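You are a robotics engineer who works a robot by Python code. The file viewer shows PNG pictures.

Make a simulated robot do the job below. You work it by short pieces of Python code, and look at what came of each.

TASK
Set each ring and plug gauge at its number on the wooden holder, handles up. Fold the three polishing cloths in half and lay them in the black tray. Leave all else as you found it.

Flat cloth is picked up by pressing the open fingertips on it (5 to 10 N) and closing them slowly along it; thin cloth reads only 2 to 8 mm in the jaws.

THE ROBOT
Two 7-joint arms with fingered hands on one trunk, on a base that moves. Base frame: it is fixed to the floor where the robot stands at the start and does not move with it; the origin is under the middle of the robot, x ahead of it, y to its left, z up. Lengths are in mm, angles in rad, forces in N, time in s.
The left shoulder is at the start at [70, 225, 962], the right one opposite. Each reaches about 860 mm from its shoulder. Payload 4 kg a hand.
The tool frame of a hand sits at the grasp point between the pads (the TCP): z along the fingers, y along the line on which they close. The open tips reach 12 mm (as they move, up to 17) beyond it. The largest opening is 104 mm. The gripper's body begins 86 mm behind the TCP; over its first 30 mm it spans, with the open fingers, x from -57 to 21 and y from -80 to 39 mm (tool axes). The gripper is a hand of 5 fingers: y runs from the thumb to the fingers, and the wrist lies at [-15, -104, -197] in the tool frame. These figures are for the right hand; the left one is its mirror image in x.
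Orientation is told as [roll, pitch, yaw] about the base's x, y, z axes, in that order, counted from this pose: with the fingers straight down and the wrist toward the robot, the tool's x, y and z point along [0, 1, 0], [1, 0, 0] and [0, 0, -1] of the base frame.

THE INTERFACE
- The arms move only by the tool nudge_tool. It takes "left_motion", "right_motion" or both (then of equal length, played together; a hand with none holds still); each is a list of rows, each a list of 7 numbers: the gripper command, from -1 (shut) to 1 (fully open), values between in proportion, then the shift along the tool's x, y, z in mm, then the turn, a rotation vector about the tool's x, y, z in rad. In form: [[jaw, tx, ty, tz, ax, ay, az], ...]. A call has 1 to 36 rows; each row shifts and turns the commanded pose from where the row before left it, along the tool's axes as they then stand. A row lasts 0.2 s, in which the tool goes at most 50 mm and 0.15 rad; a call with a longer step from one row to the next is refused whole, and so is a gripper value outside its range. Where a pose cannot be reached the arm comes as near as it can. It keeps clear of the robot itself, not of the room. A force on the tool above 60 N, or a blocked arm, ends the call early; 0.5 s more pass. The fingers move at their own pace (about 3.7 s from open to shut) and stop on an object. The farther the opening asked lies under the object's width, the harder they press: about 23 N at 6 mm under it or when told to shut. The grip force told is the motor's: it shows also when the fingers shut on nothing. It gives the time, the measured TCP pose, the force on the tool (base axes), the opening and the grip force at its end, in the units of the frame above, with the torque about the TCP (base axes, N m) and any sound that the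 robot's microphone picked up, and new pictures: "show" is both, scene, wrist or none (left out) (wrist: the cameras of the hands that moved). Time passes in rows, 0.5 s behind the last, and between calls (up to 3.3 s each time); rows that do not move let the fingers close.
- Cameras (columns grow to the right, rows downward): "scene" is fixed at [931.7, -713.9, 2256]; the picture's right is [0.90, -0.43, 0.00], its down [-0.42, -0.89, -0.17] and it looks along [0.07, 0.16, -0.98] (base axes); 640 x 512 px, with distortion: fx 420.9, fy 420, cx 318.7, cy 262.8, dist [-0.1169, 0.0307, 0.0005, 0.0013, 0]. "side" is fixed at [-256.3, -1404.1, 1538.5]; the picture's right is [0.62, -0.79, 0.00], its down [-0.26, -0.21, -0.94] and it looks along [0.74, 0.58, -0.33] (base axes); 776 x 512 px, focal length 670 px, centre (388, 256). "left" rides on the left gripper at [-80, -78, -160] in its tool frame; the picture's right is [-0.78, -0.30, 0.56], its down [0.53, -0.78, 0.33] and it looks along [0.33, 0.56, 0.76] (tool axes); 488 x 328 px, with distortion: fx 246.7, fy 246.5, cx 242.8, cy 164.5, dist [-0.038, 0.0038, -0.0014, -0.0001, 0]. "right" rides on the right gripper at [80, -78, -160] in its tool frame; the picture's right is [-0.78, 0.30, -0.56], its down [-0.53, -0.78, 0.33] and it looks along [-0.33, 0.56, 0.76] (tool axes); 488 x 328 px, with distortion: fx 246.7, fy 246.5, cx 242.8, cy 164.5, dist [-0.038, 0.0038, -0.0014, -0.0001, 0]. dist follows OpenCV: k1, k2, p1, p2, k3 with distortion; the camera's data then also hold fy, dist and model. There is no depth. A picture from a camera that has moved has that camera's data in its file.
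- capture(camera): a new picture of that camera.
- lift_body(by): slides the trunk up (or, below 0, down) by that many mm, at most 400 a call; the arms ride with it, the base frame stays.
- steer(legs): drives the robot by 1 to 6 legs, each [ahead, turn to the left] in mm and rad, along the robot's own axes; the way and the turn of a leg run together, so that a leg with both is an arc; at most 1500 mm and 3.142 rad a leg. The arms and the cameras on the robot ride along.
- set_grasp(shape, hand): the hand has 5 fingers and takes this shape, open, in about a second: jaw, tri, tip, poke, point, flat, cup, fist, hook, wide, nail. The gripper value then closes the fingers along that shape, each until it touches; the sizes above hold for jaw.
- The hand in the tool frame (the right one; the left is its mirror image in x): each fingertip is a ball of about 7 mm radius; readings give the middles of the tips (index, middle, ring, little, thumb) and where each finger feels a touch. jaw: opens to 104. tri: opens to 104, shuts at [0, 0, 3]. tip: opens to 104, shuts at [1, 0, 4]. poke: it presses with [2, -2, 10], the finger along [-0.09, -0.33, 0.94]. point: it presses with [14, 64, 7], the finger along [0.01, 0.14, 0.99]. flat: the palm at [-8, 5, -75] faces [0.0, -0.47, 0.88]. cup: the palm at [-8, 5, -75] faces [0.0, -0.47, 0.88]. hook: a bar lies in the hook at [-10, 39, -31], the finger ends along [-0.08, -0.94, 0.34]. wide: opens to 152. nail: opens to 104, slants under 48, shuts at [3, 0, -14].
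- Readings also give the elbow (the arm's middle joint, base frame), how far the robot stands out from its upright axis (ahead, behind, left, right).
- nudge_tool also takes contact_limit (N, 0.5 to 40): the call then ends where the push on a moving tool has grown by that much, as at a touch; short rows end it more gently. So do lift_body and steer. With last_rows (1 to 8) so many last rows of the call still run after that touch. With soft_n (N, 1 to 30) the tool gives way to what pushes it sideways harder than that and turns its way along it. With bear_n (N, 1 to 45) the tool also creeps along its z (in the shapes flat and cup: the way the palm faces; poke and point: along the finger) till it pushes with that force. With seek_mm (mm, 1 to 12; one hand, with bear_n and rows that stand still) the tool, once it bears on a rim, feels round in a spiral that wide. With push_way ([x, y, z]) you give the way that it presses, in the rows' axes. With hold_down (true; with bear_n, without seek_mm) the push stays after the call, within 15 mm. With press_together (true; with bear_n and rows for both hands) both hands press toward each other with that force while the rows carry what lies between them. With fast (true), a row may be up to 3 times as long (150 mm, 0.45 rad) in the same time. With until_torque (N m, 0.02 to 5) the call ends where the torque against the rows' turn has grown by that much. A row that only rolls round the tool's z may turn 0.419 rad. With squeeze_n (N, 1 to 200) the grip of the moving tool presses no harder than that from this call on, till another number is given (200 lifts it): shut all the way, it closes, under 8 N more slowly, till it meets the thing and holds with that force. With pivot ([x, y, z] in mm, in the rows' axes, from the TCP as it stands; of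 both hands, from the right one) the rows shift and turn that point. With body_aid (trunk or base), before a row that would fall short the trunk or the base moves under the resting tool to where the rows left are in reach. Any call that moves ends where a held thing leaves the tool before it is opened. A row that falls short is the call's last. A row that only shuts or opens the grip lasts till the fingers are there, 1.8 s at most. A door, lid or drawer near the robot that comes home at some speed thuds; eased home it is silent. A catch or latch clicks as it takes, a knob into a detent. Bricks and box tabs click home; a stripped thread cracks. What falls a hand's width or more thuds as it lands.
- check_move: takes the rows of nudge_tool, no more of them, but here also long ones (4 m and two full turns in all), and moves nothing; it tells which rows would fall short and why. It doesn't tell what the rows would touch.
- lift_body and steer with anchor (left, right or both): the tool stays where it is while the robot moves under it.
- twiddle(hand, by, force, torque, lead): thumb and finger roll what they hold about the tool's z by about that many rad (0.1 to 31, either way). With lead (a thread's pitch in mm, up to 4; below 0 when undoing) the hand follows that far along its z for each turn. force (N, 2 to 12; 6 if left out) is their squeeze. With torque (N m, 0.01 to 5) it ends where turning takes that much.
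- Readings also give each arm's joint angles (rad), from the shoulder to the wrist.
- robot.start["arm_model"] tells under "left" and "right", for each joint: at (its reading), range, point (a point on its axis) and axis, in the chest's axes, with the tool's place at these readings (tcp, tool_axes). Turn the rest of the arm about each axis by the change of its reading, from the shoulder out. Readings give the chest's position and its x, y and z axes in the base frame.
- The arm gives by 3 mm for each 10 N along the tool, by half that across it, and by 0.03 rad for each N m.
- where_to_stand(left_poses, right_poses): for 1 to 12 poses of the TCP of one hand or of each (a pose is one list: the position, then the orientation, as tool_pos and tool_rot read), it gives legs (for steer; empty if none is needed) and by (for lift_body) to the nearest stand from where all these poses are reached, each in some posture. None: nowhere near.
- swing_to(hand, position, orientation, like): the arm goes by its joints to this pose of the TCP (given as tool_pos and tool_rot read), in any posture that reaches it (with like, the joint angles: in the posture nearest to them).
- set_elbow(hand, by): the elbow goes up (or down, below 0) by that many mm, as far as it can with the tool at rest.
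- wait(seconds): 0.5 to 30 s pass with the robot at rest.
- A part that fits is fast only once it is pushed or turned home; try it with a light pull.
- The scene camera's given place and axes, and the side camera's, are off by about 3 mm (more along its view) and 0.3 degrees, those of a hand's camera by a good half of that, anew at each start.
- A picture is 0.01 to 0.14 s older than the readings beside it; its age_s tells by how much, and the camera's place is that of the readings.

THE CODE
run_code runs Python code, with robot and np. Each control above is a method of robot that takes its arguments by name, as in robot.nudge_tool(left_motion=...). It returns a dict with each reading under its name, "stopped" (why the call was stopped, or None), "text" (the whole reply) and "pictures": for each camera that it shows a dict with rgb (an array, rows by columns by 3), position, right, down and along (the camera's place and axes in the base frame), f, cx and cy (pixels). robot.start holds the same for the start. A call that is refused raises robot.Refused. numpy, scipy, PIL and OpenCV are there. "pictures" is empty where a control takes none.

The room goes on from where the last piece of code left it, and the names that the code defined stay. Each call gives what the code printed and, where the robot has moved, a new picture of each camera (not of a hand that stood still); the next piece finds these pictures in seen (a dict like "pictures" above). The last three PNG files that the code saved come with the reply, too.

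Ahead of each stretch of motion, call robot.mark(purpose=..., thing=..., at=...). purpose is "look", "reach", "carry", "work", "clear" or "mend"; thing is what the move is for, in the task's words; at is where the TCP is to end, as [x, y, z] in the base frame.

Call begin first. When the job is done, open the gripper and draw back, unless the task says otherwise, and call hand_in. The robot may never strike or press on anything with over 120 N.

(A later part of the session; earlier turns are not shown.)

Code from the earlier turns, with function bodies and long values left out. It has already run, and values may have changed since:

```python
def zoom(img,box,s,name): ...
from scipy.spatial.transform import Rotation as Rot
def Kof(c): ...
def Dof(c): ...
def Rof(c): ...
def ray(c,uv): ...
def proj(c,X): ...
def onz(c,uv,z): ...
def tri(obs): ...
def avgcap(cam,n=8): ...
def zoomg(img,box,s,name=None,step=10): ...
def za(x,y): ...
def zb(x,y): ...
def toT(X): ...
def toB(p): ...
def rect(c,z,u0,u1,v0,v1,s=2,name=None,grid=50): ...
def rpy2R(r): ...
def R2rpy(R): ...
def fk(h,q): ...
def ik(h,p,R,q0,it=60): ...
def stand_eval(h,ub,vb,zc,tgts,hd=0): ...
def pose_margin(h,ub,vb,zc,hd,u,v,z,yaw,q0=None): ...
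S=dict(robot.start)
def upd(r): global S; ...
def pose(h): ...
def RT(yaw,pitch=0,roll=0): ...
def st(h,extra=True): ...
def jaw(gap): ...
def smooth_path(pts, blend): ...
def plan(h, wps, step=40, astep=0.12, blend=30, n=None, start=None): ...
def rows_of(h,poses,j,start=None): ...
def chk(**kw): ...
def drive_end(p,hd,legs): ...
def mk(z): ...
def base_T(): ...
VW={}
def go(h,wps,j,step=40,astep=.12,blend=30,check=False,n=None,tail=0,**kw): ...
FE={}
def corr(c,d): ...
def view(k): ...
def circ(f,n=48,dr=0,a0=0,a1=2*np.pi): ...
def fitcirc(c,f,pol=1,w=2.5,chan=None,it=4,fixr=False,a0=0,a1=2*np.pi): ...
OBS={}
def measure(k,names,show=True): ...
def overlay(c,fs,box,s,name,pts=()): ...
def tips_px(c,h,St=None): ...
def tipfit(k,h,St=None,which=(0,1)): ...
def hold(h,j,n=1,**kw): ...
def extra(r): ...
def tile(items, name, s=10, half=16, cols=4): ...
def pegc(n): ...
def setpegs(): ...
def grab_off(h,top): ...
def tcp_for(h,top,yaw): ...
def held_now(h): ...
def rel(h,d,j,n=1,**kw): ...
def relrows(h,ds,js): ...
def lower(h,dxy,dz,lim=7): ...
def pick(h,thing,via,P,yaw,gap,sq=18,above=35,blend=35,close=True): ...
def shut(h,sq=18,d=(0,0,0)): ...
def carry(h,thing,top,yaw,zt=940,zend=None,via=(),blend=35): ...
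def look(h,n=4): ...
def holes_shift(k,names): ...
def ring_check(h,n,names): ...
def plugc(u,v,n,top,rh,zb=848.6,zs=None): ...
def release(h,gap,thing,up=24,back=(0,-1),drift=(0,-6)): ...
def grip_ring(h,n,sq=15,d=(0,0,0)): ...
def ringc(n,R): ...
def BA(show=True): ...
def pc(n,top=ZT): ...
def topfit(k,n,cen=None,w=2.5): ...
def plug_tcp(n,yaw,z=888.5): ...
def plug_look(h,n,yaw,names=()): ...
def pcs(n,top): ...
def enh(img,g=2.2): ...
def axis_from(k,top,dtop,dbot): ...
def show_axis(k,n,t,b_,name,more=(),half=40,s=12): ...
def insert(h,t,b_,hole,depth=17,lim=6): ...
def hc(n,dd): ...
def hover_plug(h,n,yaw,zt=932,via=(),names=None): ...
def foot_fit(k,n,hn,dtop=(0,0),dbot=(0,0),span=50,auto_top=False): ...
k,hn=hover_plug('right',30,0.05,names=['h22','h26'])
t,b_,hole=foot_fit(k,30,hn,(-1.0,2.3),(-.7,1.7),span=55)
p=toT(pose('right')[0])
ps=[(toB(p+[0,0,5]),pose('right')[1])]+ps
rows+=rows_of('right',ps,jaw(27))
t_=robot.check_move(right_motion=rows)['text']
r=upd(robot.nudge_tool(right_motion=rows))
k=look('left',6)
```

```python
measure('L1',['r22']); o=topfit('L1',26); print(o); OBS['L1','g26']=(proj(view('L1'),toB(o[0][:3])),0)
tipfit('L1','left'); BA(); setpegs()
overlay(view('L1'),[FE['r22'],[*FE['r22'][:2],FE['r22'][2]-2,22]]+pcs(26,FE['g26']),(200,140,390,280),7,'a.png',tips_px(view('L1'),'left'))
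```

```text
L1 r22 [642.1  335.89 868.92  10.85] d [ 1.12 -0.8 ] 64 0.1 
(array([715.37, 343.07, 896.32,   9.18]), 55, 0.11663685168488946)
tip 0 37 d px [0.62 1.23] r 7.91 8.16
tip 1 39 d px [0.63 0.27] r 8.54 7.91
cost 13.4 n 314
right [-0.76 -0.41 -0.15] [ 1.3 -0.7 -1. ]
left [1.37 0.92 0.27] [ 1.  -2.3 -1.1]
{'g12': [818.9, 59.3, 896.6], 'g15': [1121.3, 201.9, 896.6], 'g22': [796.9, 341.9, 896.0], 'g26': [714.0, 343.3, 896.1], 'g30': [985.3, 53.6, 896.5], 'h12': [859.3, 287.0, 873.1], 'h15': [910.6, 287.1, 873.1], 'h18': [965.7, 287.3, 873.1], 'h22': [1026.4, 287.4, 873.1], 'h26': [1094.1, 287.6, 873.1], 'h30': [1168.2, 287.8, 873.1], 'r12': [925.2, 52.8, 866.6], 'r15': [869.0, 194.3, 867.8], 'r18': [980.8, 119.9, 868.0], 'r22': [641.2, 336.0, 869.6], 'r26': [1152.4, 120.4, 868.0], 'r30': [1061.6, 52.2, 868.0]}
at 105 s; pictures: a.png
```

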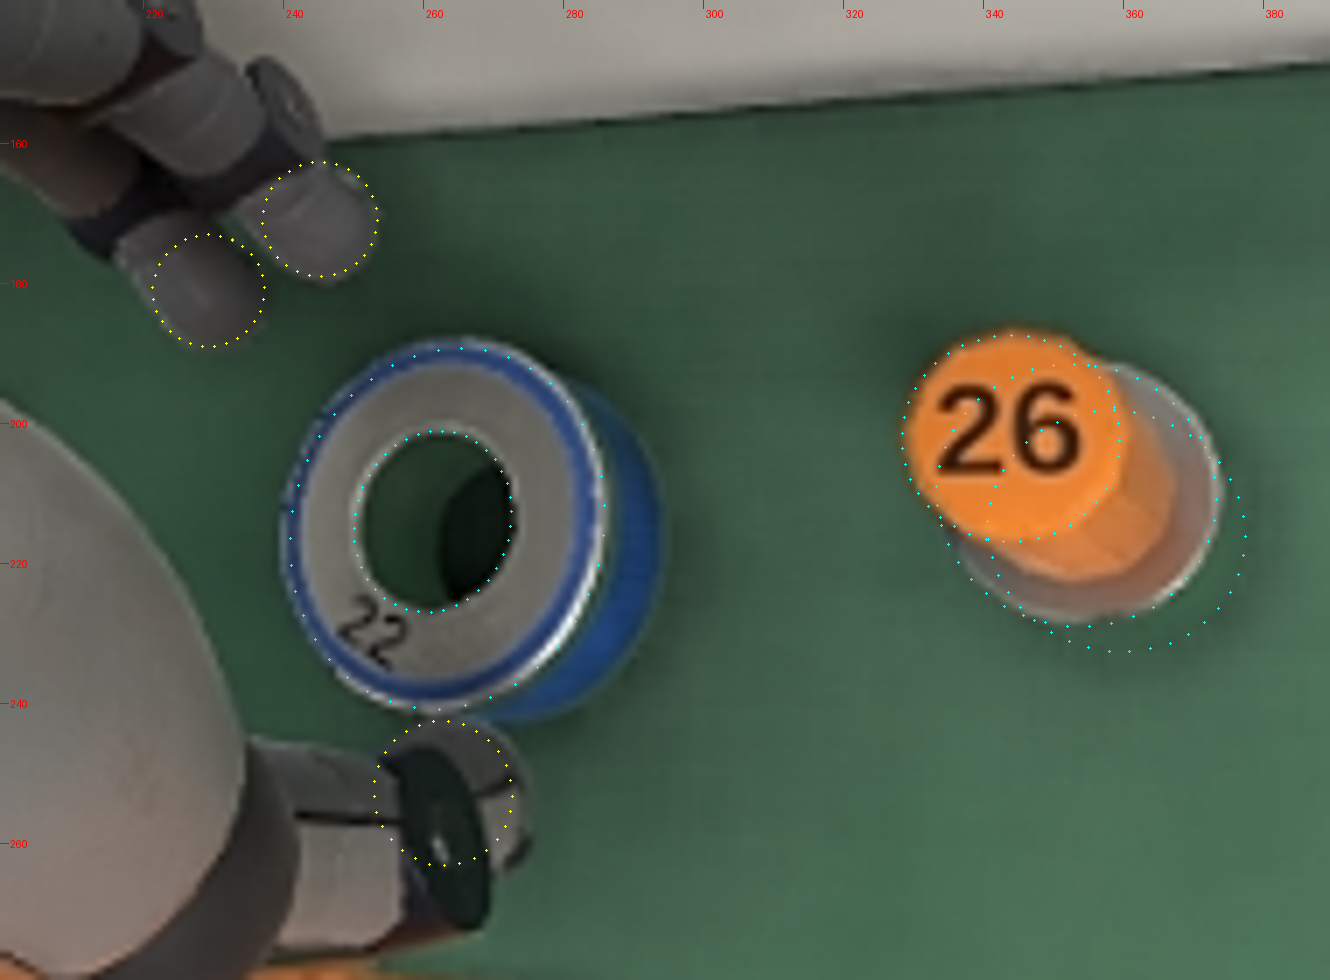

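```python
FE['r22'][2]=868.3; o=fitcirc(view('L1'),FE['r22']); print(o); FE['r22'][:2]=list(o[0][:2])
P_=np.array([*FE['r22'][:2],863.5])
go('left',[(P_+[0,0,14],.55),(P_,.55)],jaw(53),step=14); st('left')
k=look('left'); measure(k,['r22']); o=topfit(k,26); print(o); OBS[k,'g26']=(proj(view(k),toB(o[0][:3])),0); BA(); setpegs()
```

```text
(array([641.  , 336.32, 868.3 ,  10.88]), 64, 0.09449554244655545)
["left joints allow a turn about the tool's z of: [2.269, -1.571]"]
left T [640.8 336.2 863.4] rot [0.003, -0.002, 0.552] F(uvz) [ 0.6 -0.7  1.2] gap 52.9 grip 0.0 stop None t 106.3
   q [1.419, 0.827, -1.461, 1.489, 0.831, -1.44, 1.408] elbow [ 472.   11. 1066.] chest [ 874. -361. 1100.]
L2 r22 [640.94 336.26 868.3   10.97] d [-0.06 -0.07] 64 0.09 
(array([714.59, 343.53, 896.06,   9.14]), 54, 0.11120200120101487)
cost 12.8 n 324
right [-0.61 -0.52 -0.07] [ 1.5 -0.9 -1.1]
left [0.9  0.58 0.69] [ 1.8 -3.9 -1.3]
{'g12': [819.0, 59.5, 896.6], 'g15': [1121.4, 202.0, 896.7], 'g22': [797.1, 342.1, 896.0], 'g26': [713.9, 343.8, 895.5], 'g30': [985.4, 53.8, 896.5], 'h12': [859.5, 287.1, 873.2], 'h15': [910.7, 287.2, 873.2], 'h18': [965.9, 287.4, 873.2], 'h22': [1026.5, 287.5, 873.2], 'h26': [1094.2, 287.7, 873.2], 'h30': [1168.3, 287.9, 873.2], 'r12': [925.3, 53.0, 866.7], 'r15': [869.1, 194.5, 867.8], 'r18': [980.9, 120.0, 868.1], 'r22': [641.2, 336.3, 869.2], 'r26': [1152.5, 120.6, 868.0], 'r30': [1061.7, 52.4, 868.0]}
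at 106 s; pictures: scene, left, side
```

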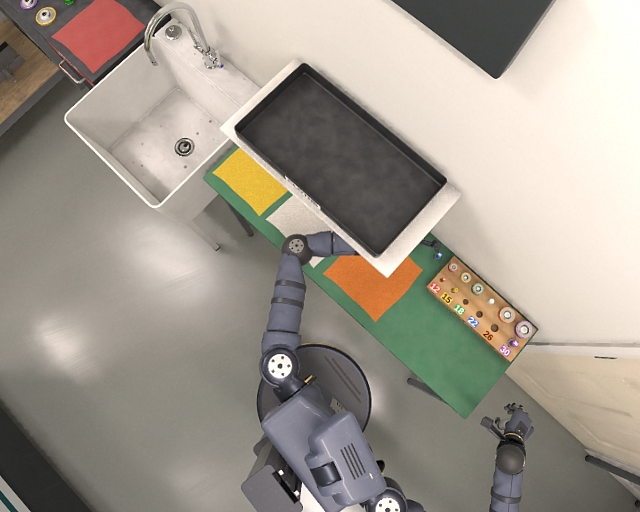

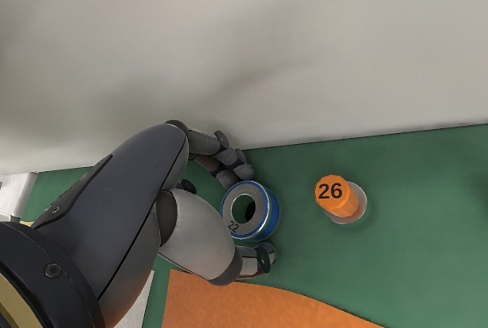

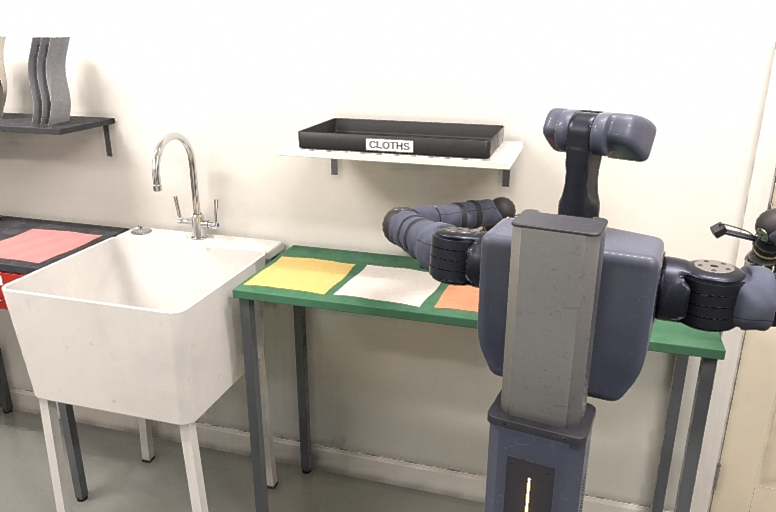

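```python
FE['r22'][2]=868.3
k=grip_ring('left',22,16)
carry('left','ring gauge 22',[*FE['p22'][:2],889+19.5+7],0.0,zt=930,via=[((850,328,930),.25)])
peg,hn=ring_check('left',22,['h18','h22','h26'])
```

```text
left T [640.8 336.2 863.4] rot [0.003, -0.002, 0.552] F(uvz) [ 1.1 -0.5  0.8] gap 36.7 grip 16.0 stop None t 107.8
   q [1.419, 0.827, -1.461, 1.489, 0.829, -1.44, 1.408] elbow [ 472.   11. 1066.] chest [ 874. -361. 1100.]
['left_mean force: [-0.22, -0.93, 1.1]', 'left_touch: [[-8.1, 21.3, 4.0], [6.4, 19.5, 2.6], -, -, [-1.0, -22.0, 3.6]]', 'right_mean force: [1.49, 0.13, -2.35]']
L3 (array([640.7 , 336.61, 868.3 ,  10.9 ]), 64, 0.08768781407627024)
held offset (tool) [-0.09  0.45 -4.9 ]
left T [1028.1  341.8  913.6] rot [-0.007, -0.007, -0.005] F(uvz) [-2.1 -5.2 -0.2] gap 36.0 grip 16.1 stop None t 111.1
   q [1.548, -0.07, -1.475, 0.81, 0.92, -1.292, 1.094] elbow [ 756.   61. 1094.] chest [ 874. -361. 1100.]
['left_touch: [[-8.1, 20.1, 4.3], [7.4, 19.9, 4.9], -, -, [-1.3, -22.2, 2.7]]']
   h18 [0.41 0.08] 9.62 60 0.08
   h22 [0.28 0.13] 11.65 62 0.08
   h26 [0.21 0.11] 13.65 64 0.07
L4 held by pose [1028.18  342.18  918.5 ] by picture (array([1028.07,  341.45,  918.5 ,   10.88]), 44, 0.09382793721836169) (array([1028.05,  341.4 ,  918.5 ,   11.  ]), 44, 0.09704305353007392) peg [1026.59  345.12]
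at 111 s; pictures: scene, left, side, a.png
```

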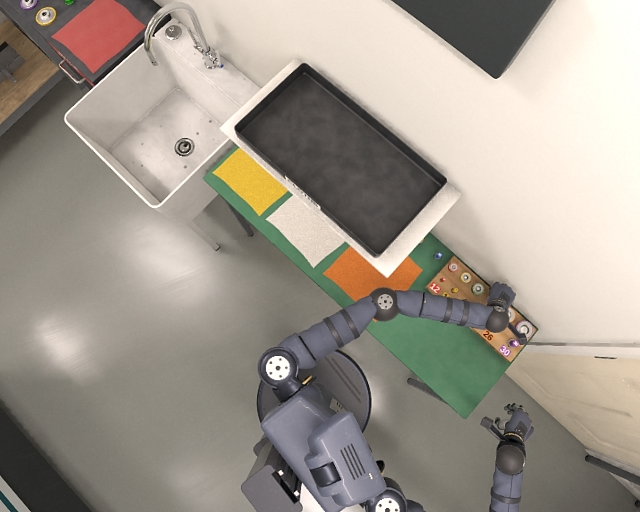

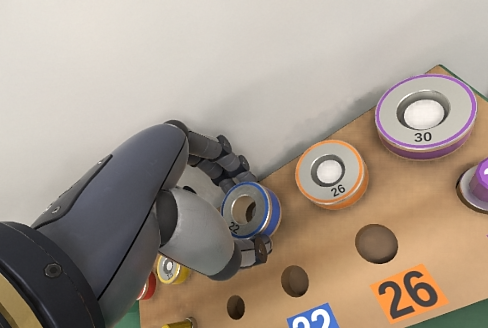

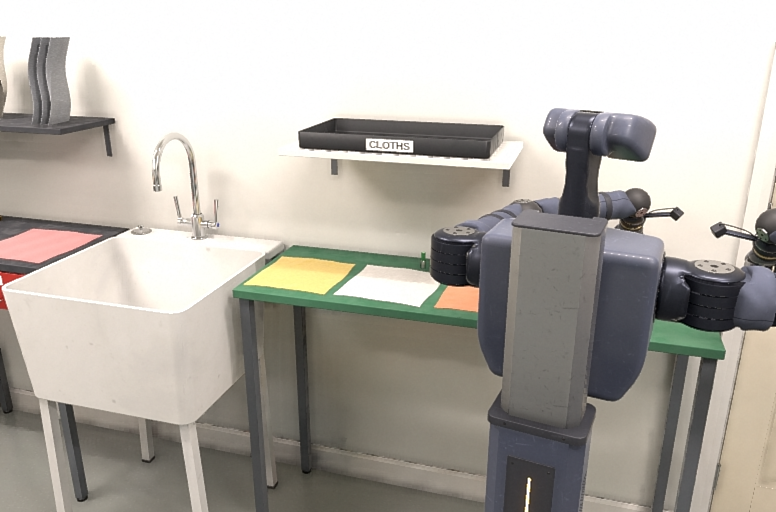

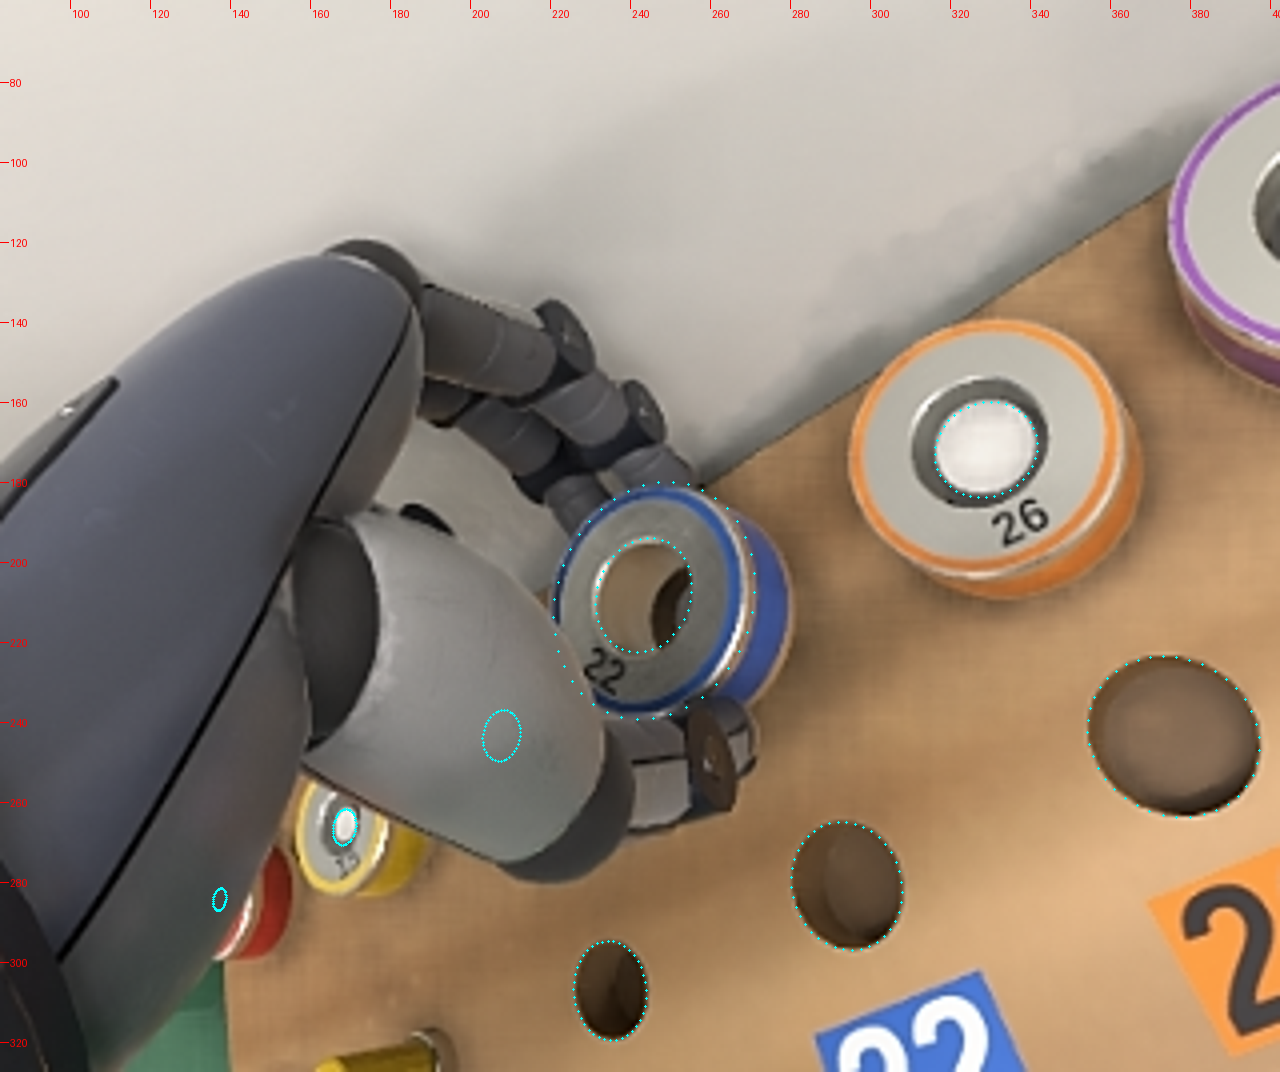

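```python
b=base_T()
for y in(0,.2,.3,.4,.5):
    Rz=Rot.from_euler('z',b[3]).as_matrix()
    for z in (912,886):
        q,e,mg,pts=ik('left',Rz.T@np.array([345-b[1],-(1026.4-b[0]),z-b[2]]),rpy2R([0,0,y-b[3]]),S['left_joint angles']); print(y,z,q,round(e,1))
    ps=plan('left',[((1026.4,345,912),y),((1026.4,345,886),y)],blend=1)
    print('   ',robot.check_move(left_motion=rows_of('left',ps,-1))['text'][:150].split('\n')[0])
```

```text
0 912 [ 1.55 -0.08 -1.47  0.77  0.93 -1.29  1.07] 0.0
0 886 [ 1.51 -0.08 -1.49  0.77  0.9  -1.25  1.09] 0.0
    every row is in reach
0.2 912 [ 1.56 -0.17 -1.49  0.65  0.89 -1.37  1.22] 0.0
0.2 886 [ 1.52 -0.17 -1.51  0.64  0.87 -1.34  1.24] 0.0
    every row is in reach
0.3 912 [ 1.56 -0.23 -1.49  0.55  0.88 -1.4   1.28] 0.0
0.3 886 [ 1.52 -0.23 -1.51  0.55  0.87 -1.37  1.3 ] 0.0
    every row is in reach
0.4 912 [ 1.57 -0.31 -1.49  0.41  0.88 -1.42  1.31] 0.0
0.4 886 [ 1.53 -0.31 -1.51  0.41  0.86 -1.38  1.33] 0.0
    every row is in reach
0.5 912 [ 1.58 -0.37 -1.5   0.16  0.89 -1.4   1.3 ] 47.7
0.5 886 [ 1.54 -0.37 -1.51  0.16  0.87 -1.36  1.33] 49.0
    left hand would fall short: row 5 (row 5: joint 2 at its end (1 is at the shoulder); short by 3.0 mm and 0.052 rad; no clear posture reaches the last
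at 111 s; pictures: scene, side
```

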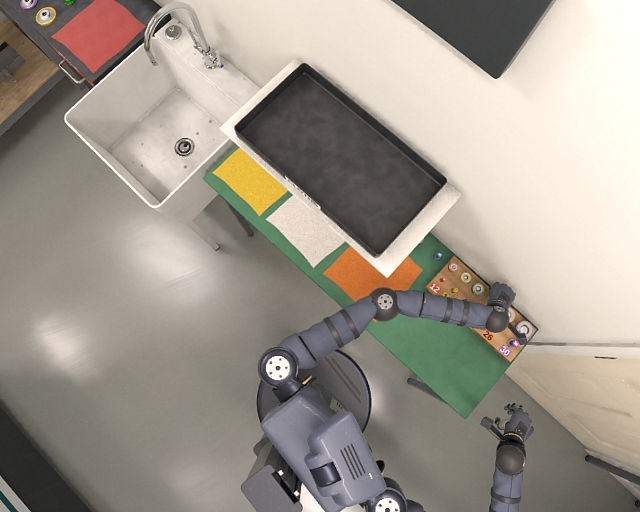

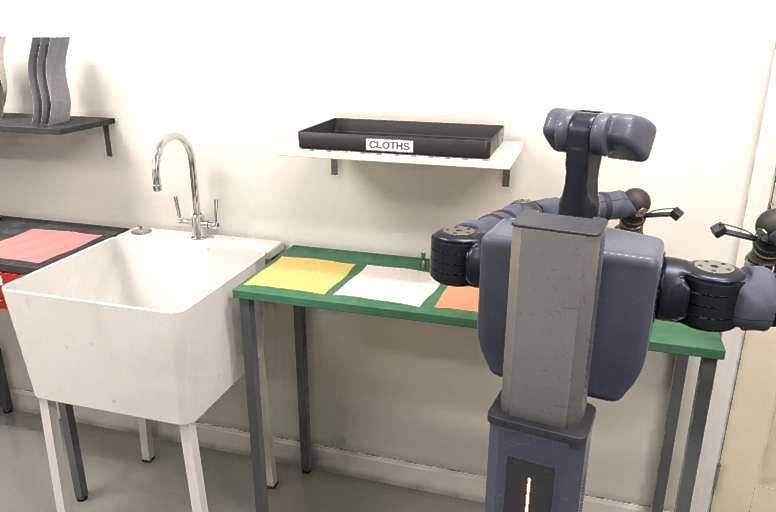

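```python
robot.mark(purpose='mend',thing='ring gauge 22',at=toB([1026.4,344.6,910.6]).tolist())
r=upd(robot.nudge_tool(left_motion=[[-1,0,0,0,0,0,-a] for a in(.08,.12,.1,.06)])); st('left'); extra(r)
peg,hn=ring_check('left',22,['h18','h22','h26'])
```

```text
left T [1026.2  342.6  911.9] rot [-0.002, 0.002, 0.355] F(uvz) [ 1.4 -1.5 -0.5] gap 36.1 grip 16.9 stop None t 112.3
   q [1.562, -0.246, -1.478, 0.536, 0.866, -1.435, 1.319] elbow [ 810.   39. 1099.] chest [ 875. -360. 1100.]
['left_touch: [[-7.4, 20.9, 4.2], [7.6, 20.3, 4.3], -, -, [-0.7, -22.1, 3.0]]']
   h18 [ 0.54 -0.05] 9.68 48 0.09
   h22 [ 0.4  -0.12] 11.65 53 0.08
   h26 [ 0.48 -0.1 ] 13.66 64 0.06
L5 held by pose [1026.12  343.09  916.8 ] by picture (array([1025.96,  342.42,  916.8 ,   10.83]), 47, 0.0944744902612431) (array([1025.99,  342.33,  916.8 ,   11.  ]), 47, 0.17323023519258918) peg [1026.76  344.93]
at 112 s; pictures: scene, left, side, a.png
```

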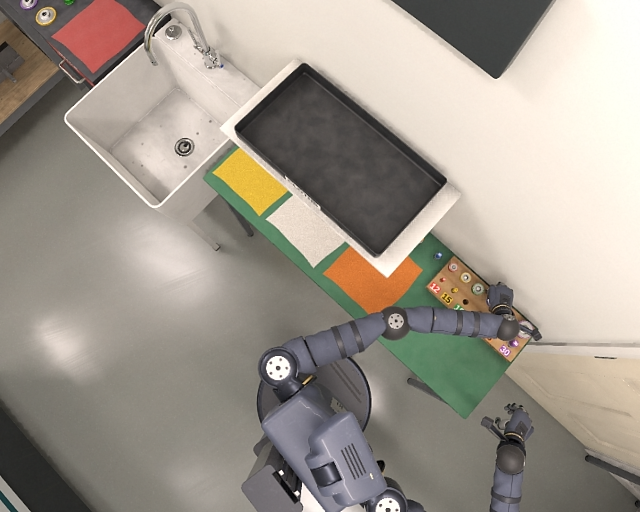

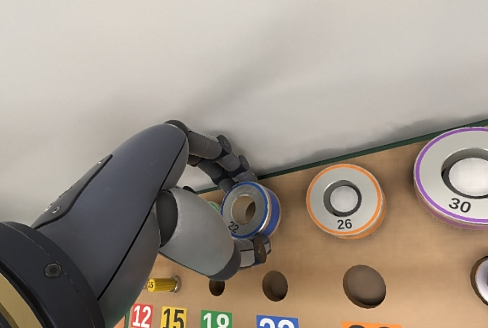

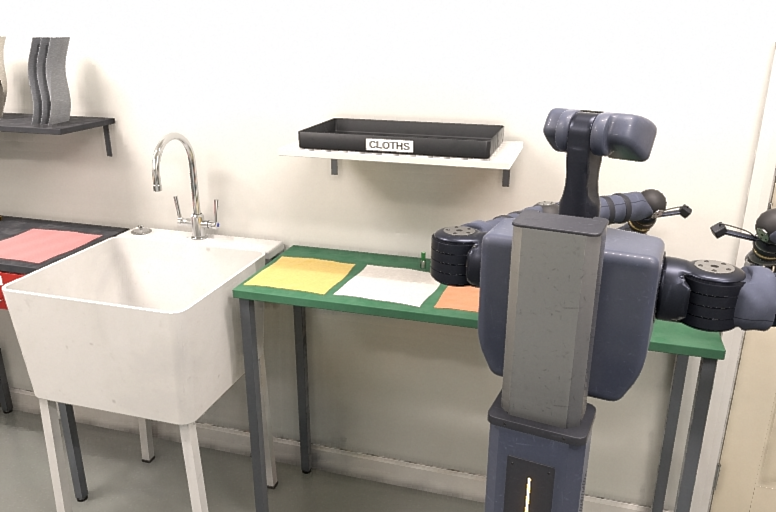

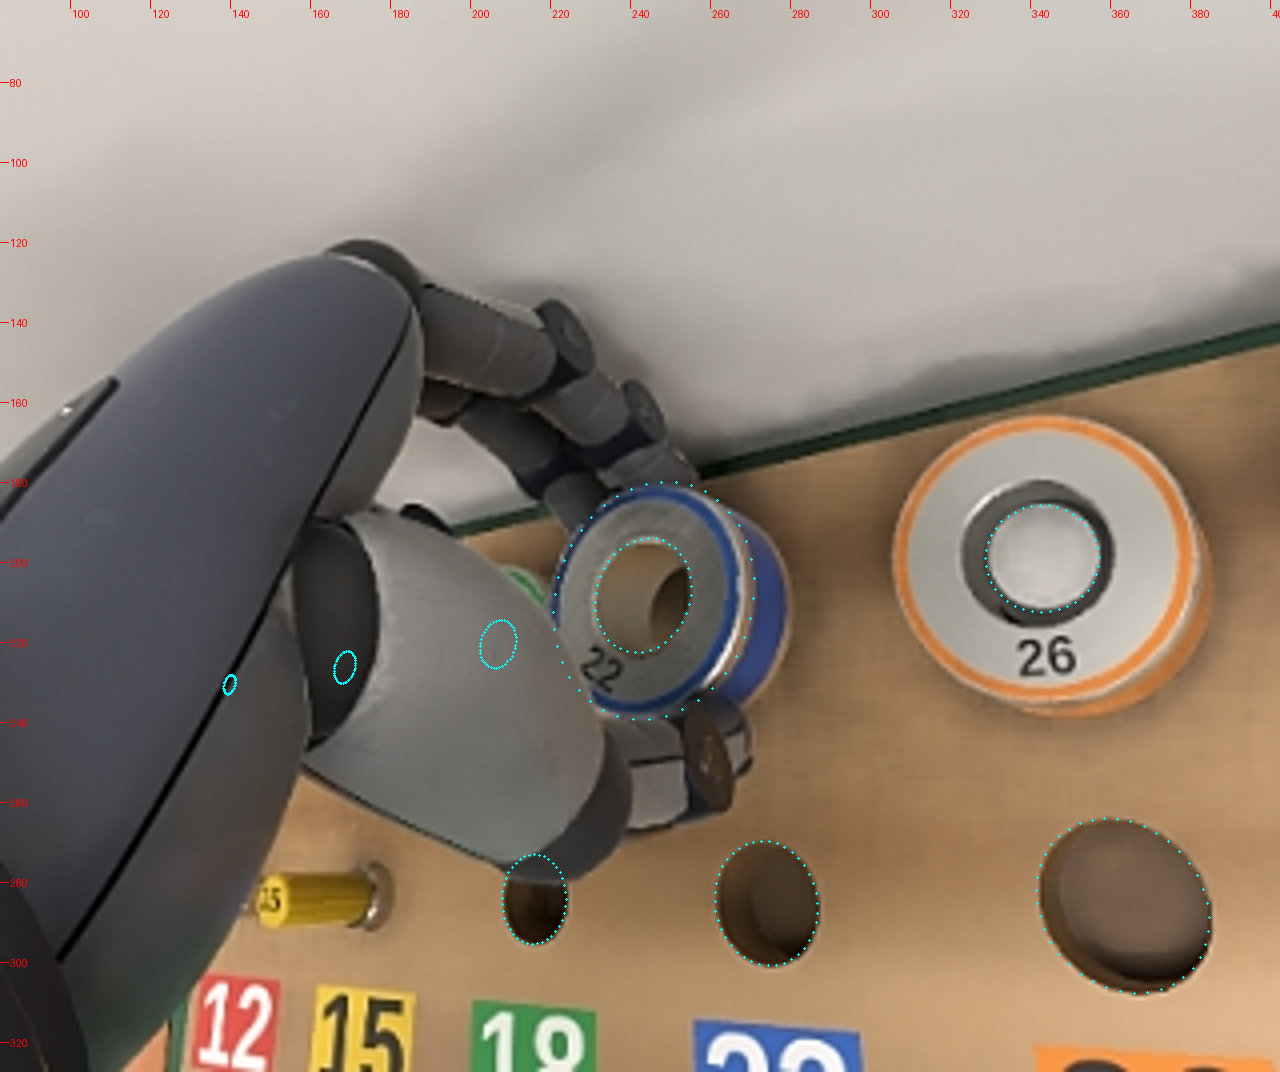

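```python
robot.mark(purpose='carry',thing='ring gauge 22',at=toB([1026.9,345,887.5]).tolist())
rel('left',(.75,2.5,-4),-1); st('left')
peg,hn=ring_check('left',22,['h22','h26'])
```

```text
['left_touch: [[-7.5, 21.3, 3.6], [6.6, 19.9, 3.1], -, -, [-0.6, -21.1, 3.1]]']
left T [1027.9  345.7  908.5] rot [0.0, 0.002, 0.353] F(uvz) [ 0.  -1.5 -1.9] gap 36.1 grip 15.8 stop None t 112.8
   q [1.559, -0.272, -1.478, 0.48, 0.862, -1.412, 1.299] elbow [ 818.   35. 1098.] chest [ 875. -360. 1100.]
   h22 [ 0.39 -0.01] 11.65 54 0.08
   h26 [ 0.41 -0.07] 13.69 59 0.05
L6 held by pose [1027.79  346.2   913.4 ] by picture (array([1027.49,  345.66,  913.4 ,   10.77]), 39, 0.0908050735328132) (array([1027.48,  345.51,  913.4 ,   11.  ]), 40, 0.21991542224501437) peg [1026.68  344.98]
at 113 s; pictures: scene, left, side, a.png
```

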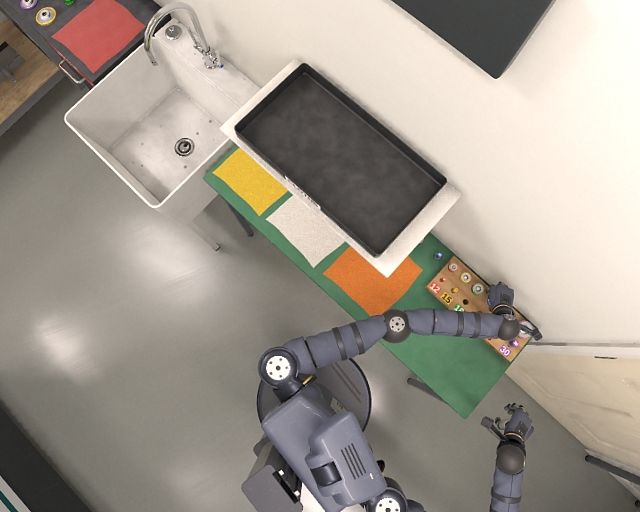

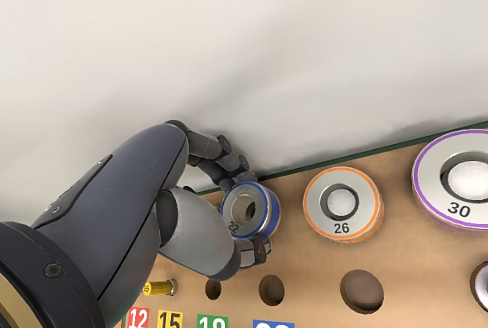

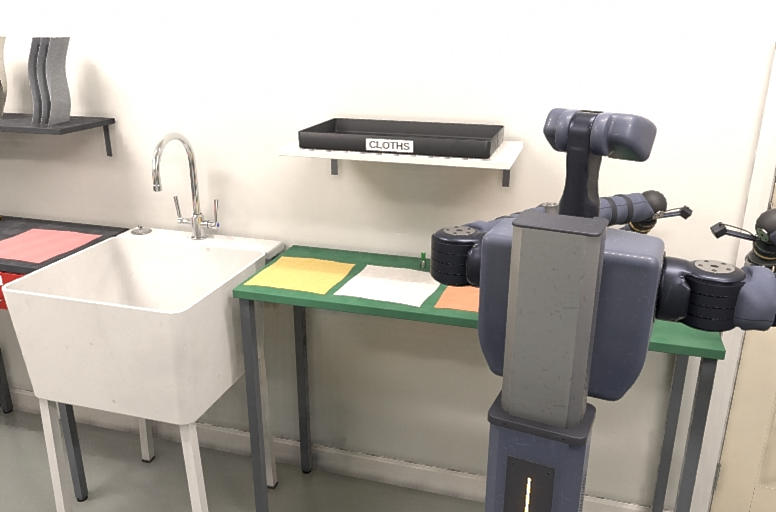

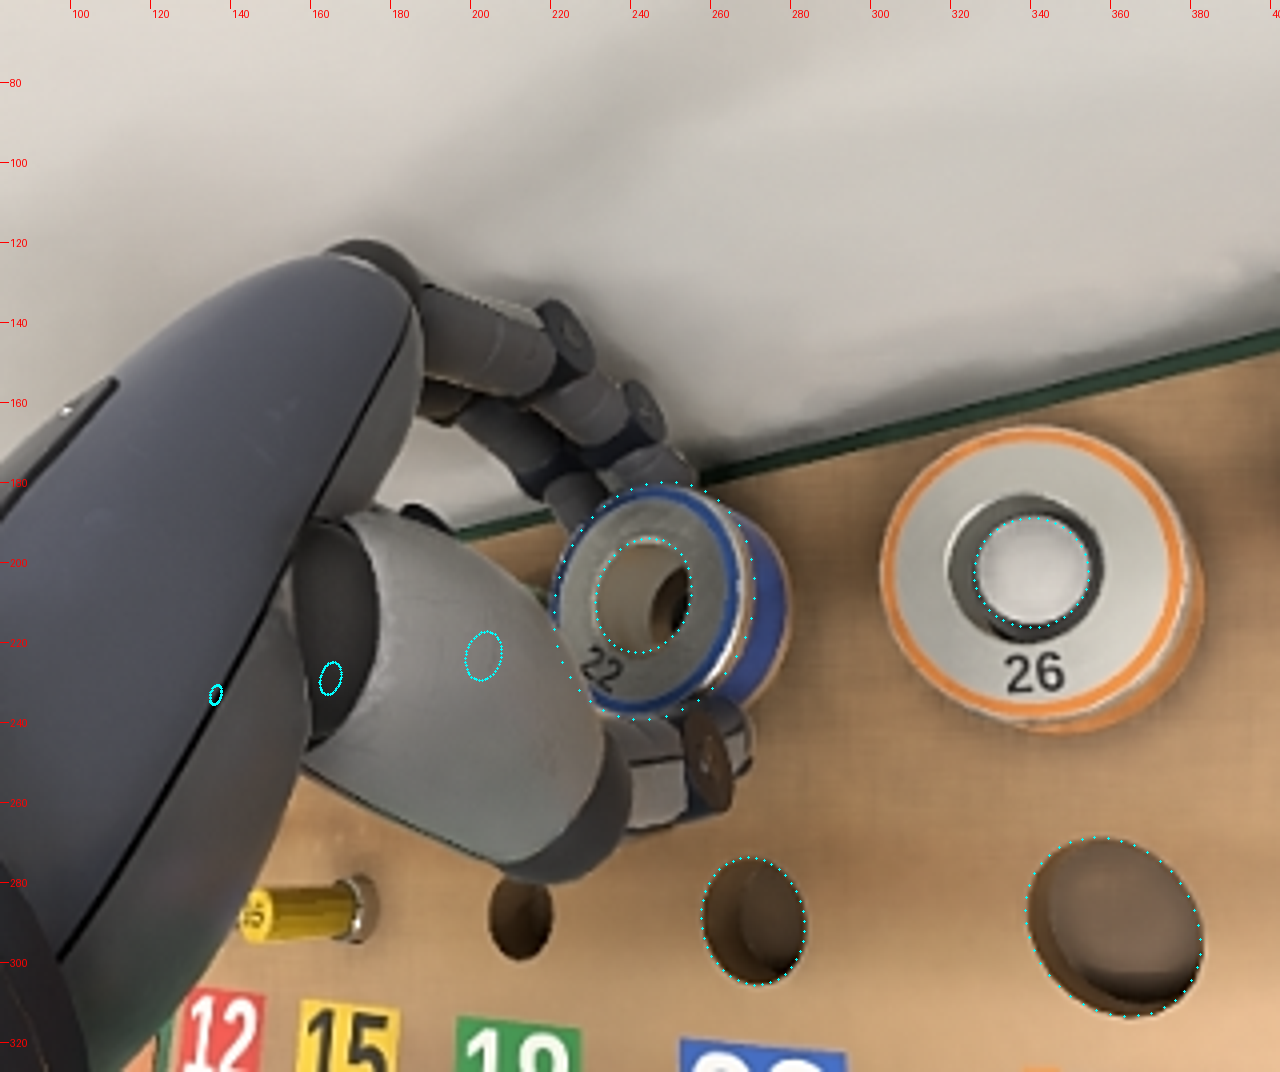

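```python
lower('left',(-.8,-.6),22.3)
```

```text
['left_touch: [[-8.7, 20.4, 4.0], [6.7, 20.1, 4.3], -, -, [0.5, -21.6, 3.0]]']
left T [1026.2  345.1  887.4] rot [-0.002, 0.0, 0.353] F(uvz) [1.7 0.8 0.4] gap 36.1 grip 16.1 stop None t 114.2
held top at [1026.1  345.6  892.3]
at 114 s; pictures: scene, left, side
```

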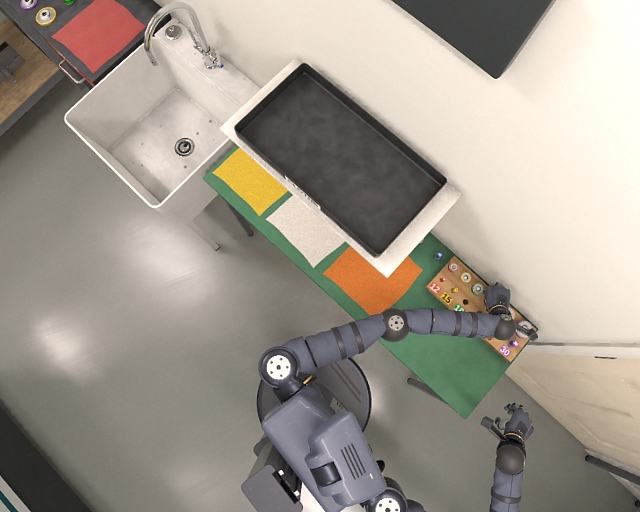

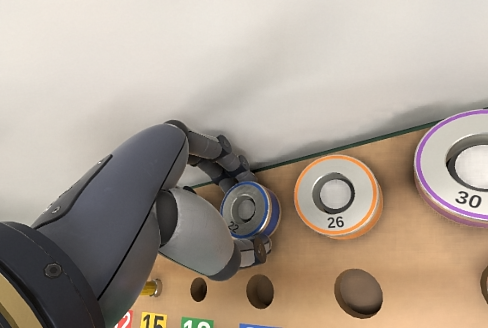

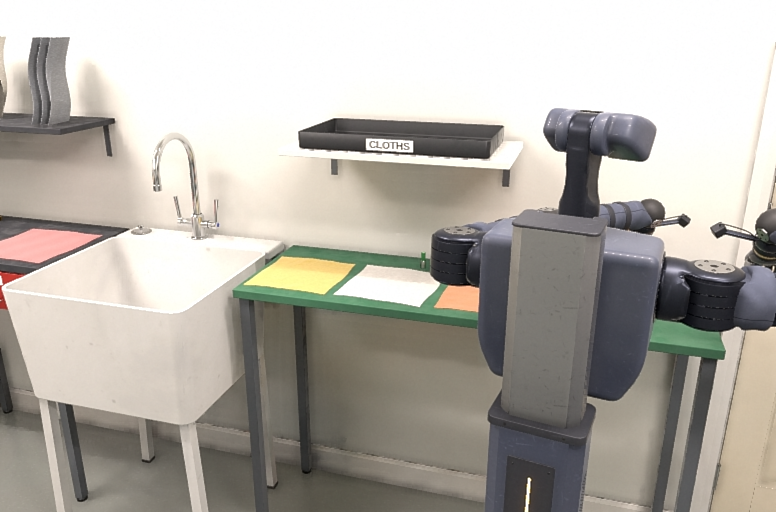

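```python
BA(False); setpegs(); print({n:np.round(FE[n][:3],1).tolist() for n in('g22','g26','h18','h22','h26')})
o=topfit('L2',26,[*FE['g26'][:2],896.5]); print(o); FE['g26'][:3]=list(o[0][:3])
release('left',46,'ring gauge 22')
pick('left','plug gauge 26',[((1005,333,930),.35)],plug_tcp(26,.45,890),.45,33,above=25)
k=look('left'); n=26; o=topfit(k,n); print(k,o,plug_tcp(n,.45,890)-toT(pose('left')[0]))
show_axis(k,n,np.array(FE[f'g{n}'][:3]),np.array(FE[f'g{n}'][:3])-[0,0,47],'a.png')
```

```text
{'g22': [797.2, 342.2, 895.9], 'g26': [713.9, 343.9, 895.3], 'h18': [966.0, 287.4, 873.1], 'h22': [1026.6, 287.5, 873.1], 'h26': [1094.3, 287.7, 873.1]}
(array([714.28, 343.71, 896.5 ,   9.1 ]), 54, 0.114126579512555)
left T [1026.8  337.9  910.4] rot [-0.002, 0.0, 0.351] F(uvz) [-0.7 -0.6 -1. ] gap 46.1 grip 0.0 stop None t 116.1
left T [714.4 341.4 888.8] rot [-0.003, -0.003, 0.456] F(uvz) [ 0.6 -0.7  1. ] gap 29.6 grip 0.0 stop None t 118.8
[]
L7 (array([714.3 , 343.51, 896.5 ,   9.12]), 42, 0.15279013494109783) [0.29 1.52 1.2 ]
at 119 s; pictures: scene, left, side, a.png
```

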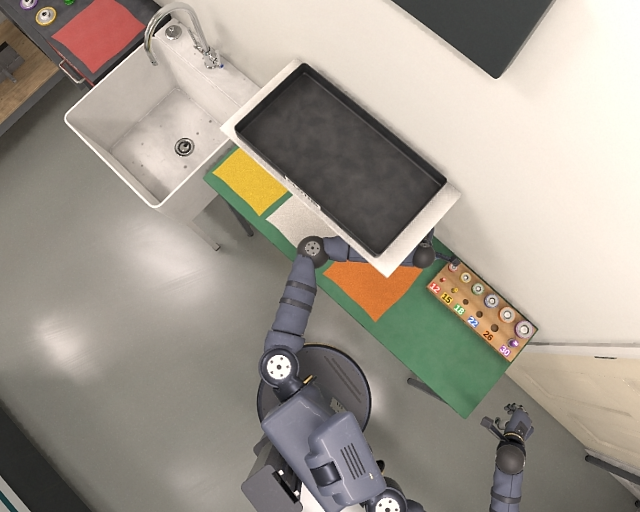

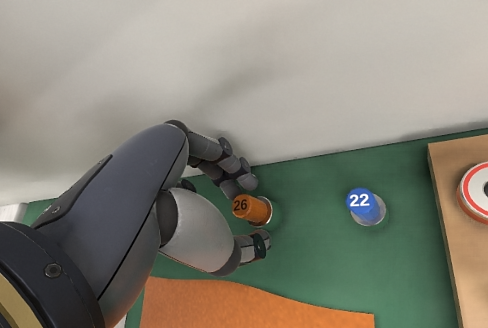

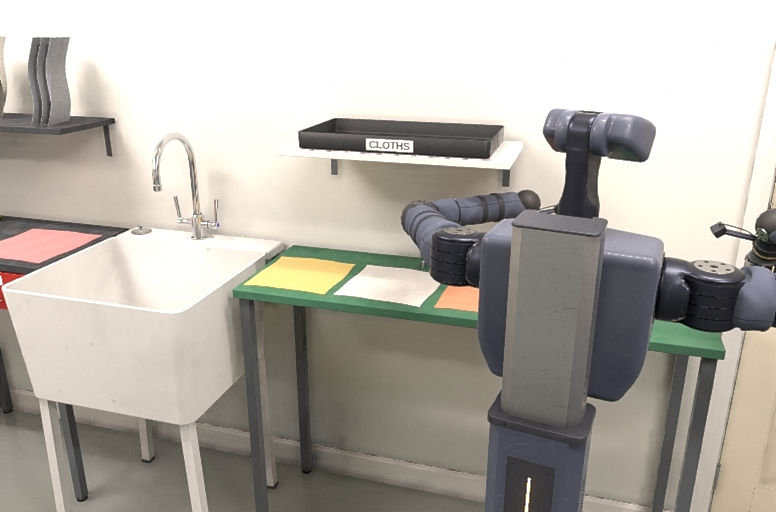

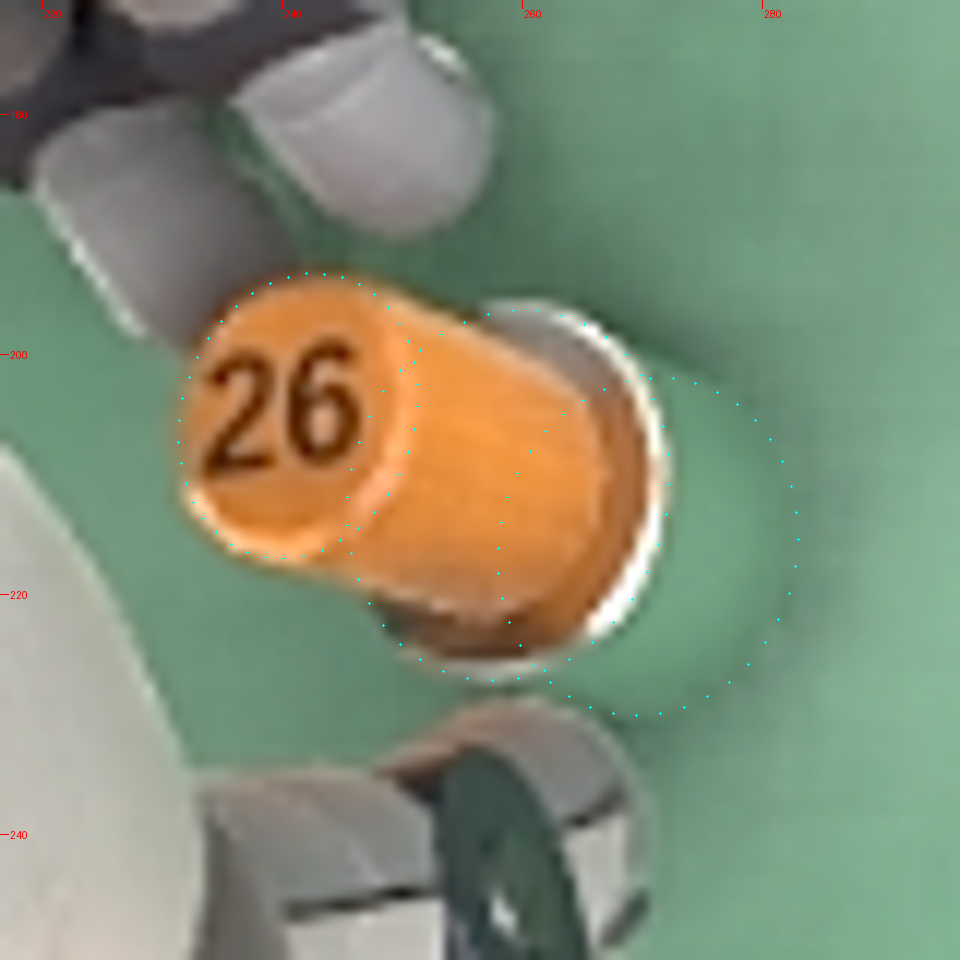

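```python
shut('left',11,(.1,2.0,1.0)); grab_off('left',FE['g26'][:3])
k=look('left'); o=topfit(k,22,[*FE['g22'][:2],896.5]); print('g22',o); FE['g22'][:3]=list(o[0][:3])
k,hn=hover_plug('left',26,-.4,zt=950,names=['h22','h18'])
```

```text
left T [714.7 344.1 889.5] rot [-0.003, -0.003, 0.456] F(uvz) [ 0.4 -0.4  0.8] gap 11.8 grip 11.7 stop None t 120.5
   q [1.492, 0.684, -1.487, 1.445, 0.869, -1.468, 1.396] elbow [ 514.   38. 1080.] chest [ 874. -360. 1099.]
['left_touch: [[-6.2, 6.0, 3.8], [6.6, 8.4, 3.4], -, -, [0.8, -9.9, 3.3]]']
held offset (tool) [ 0.49 -0.14 -7.  ]
g22 (array([797.36, 342.24, 896.5 ,   7.64]), 59, 0.10656293985751208)
left T [1095.1  286.7  922.4] rot [-0.004, 0.003, -0.399] F(uvz) [0.2 0.1 1. ] gap 12.0 grip 11.4 stop None t 123.6
   q [1.574, -0.091, -1.504, 0.929, 1.065, -1.175, 0.857] elbow [ 763.   58. 1104.] chest [ 875. -360. 1101.]
['left_touch: [[-4.9, 7.7, 3.6], [5.8, 7.8, 3.7], -, -, [0.6, -8.9, 3.5]]']
L9
   h22 [-0.37  0.4 ] 11.63 47 0.09
   h18 [-0.26  0.22] 9.55 45 0.11
[1094.58  286.79  929.4 ] [[-9.4, 11.1, 4.4], [8.6, 11.9, 4.6], [24.7, -5.2, -64.0], [36.9, -6.3, -69.4], [0.0, -13.2, 2.6]]
at 124 s; pictures: scene, left, side, a.png
```

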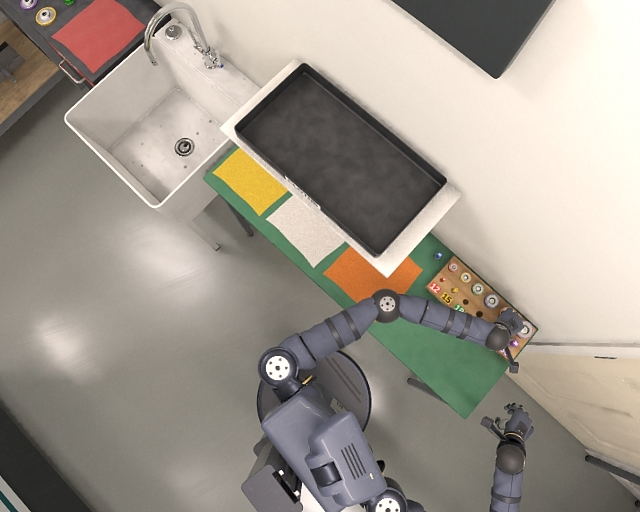

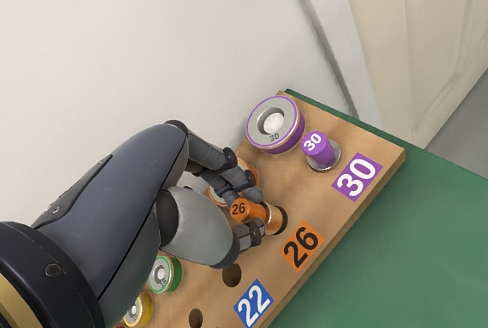

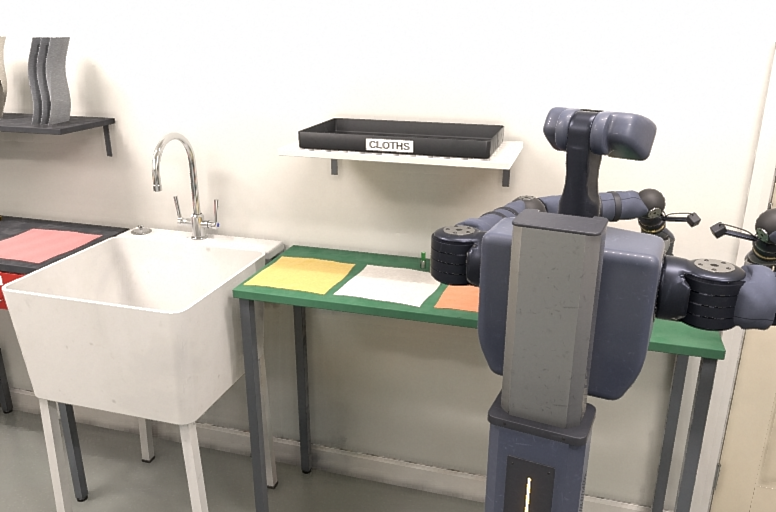

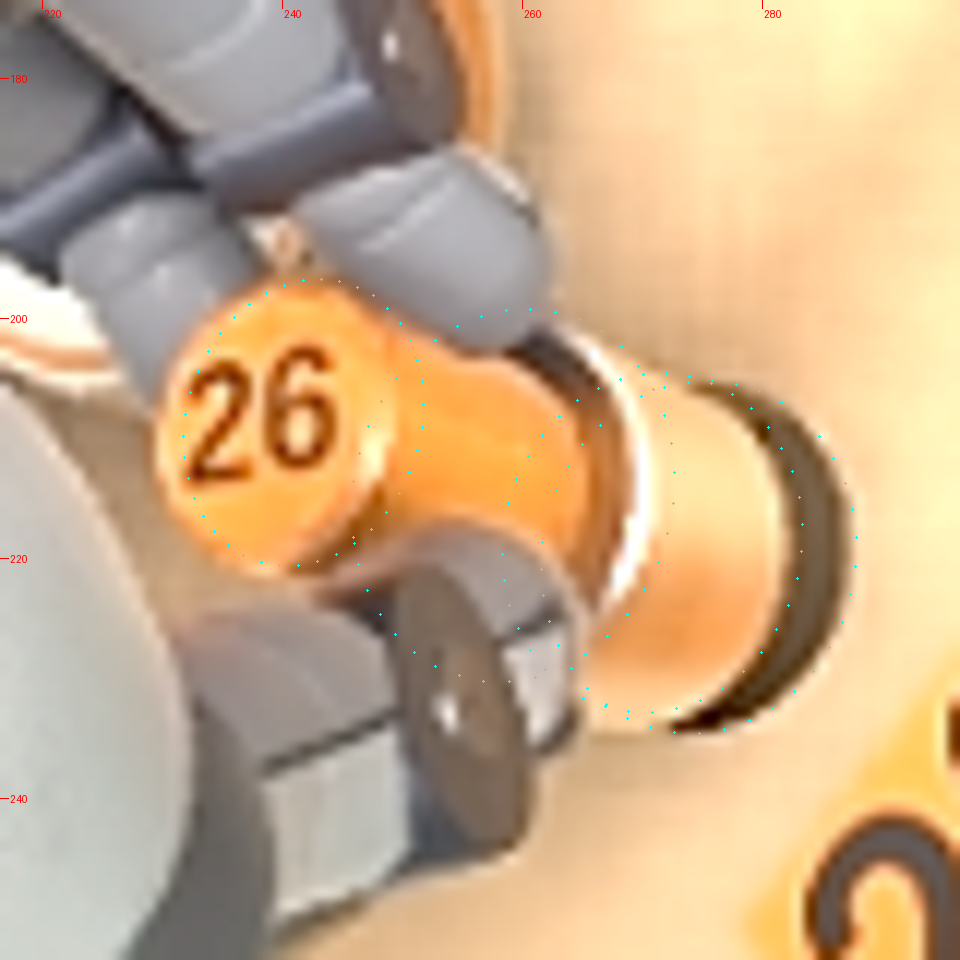

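```python
t,b_,hole=foot_fit(k,26,hn,(-2.0,0.1),(-1.2,.9),span=55)
```

```text
foot (array([1093.01,  287.  ,  883.1 ,   13.  ]), 64, 0.09022703471295035)
hole (array([1094.03,  288.06,  873.08,   13.65]), 62, 0.0006560281945287016) [1094.33  287.71]
top [1093.37  288.18  929.4 ] foot [1093.01  286.98  882.4 ] lean [0.4 1.5]
at 124 s; pictures: a.png
```

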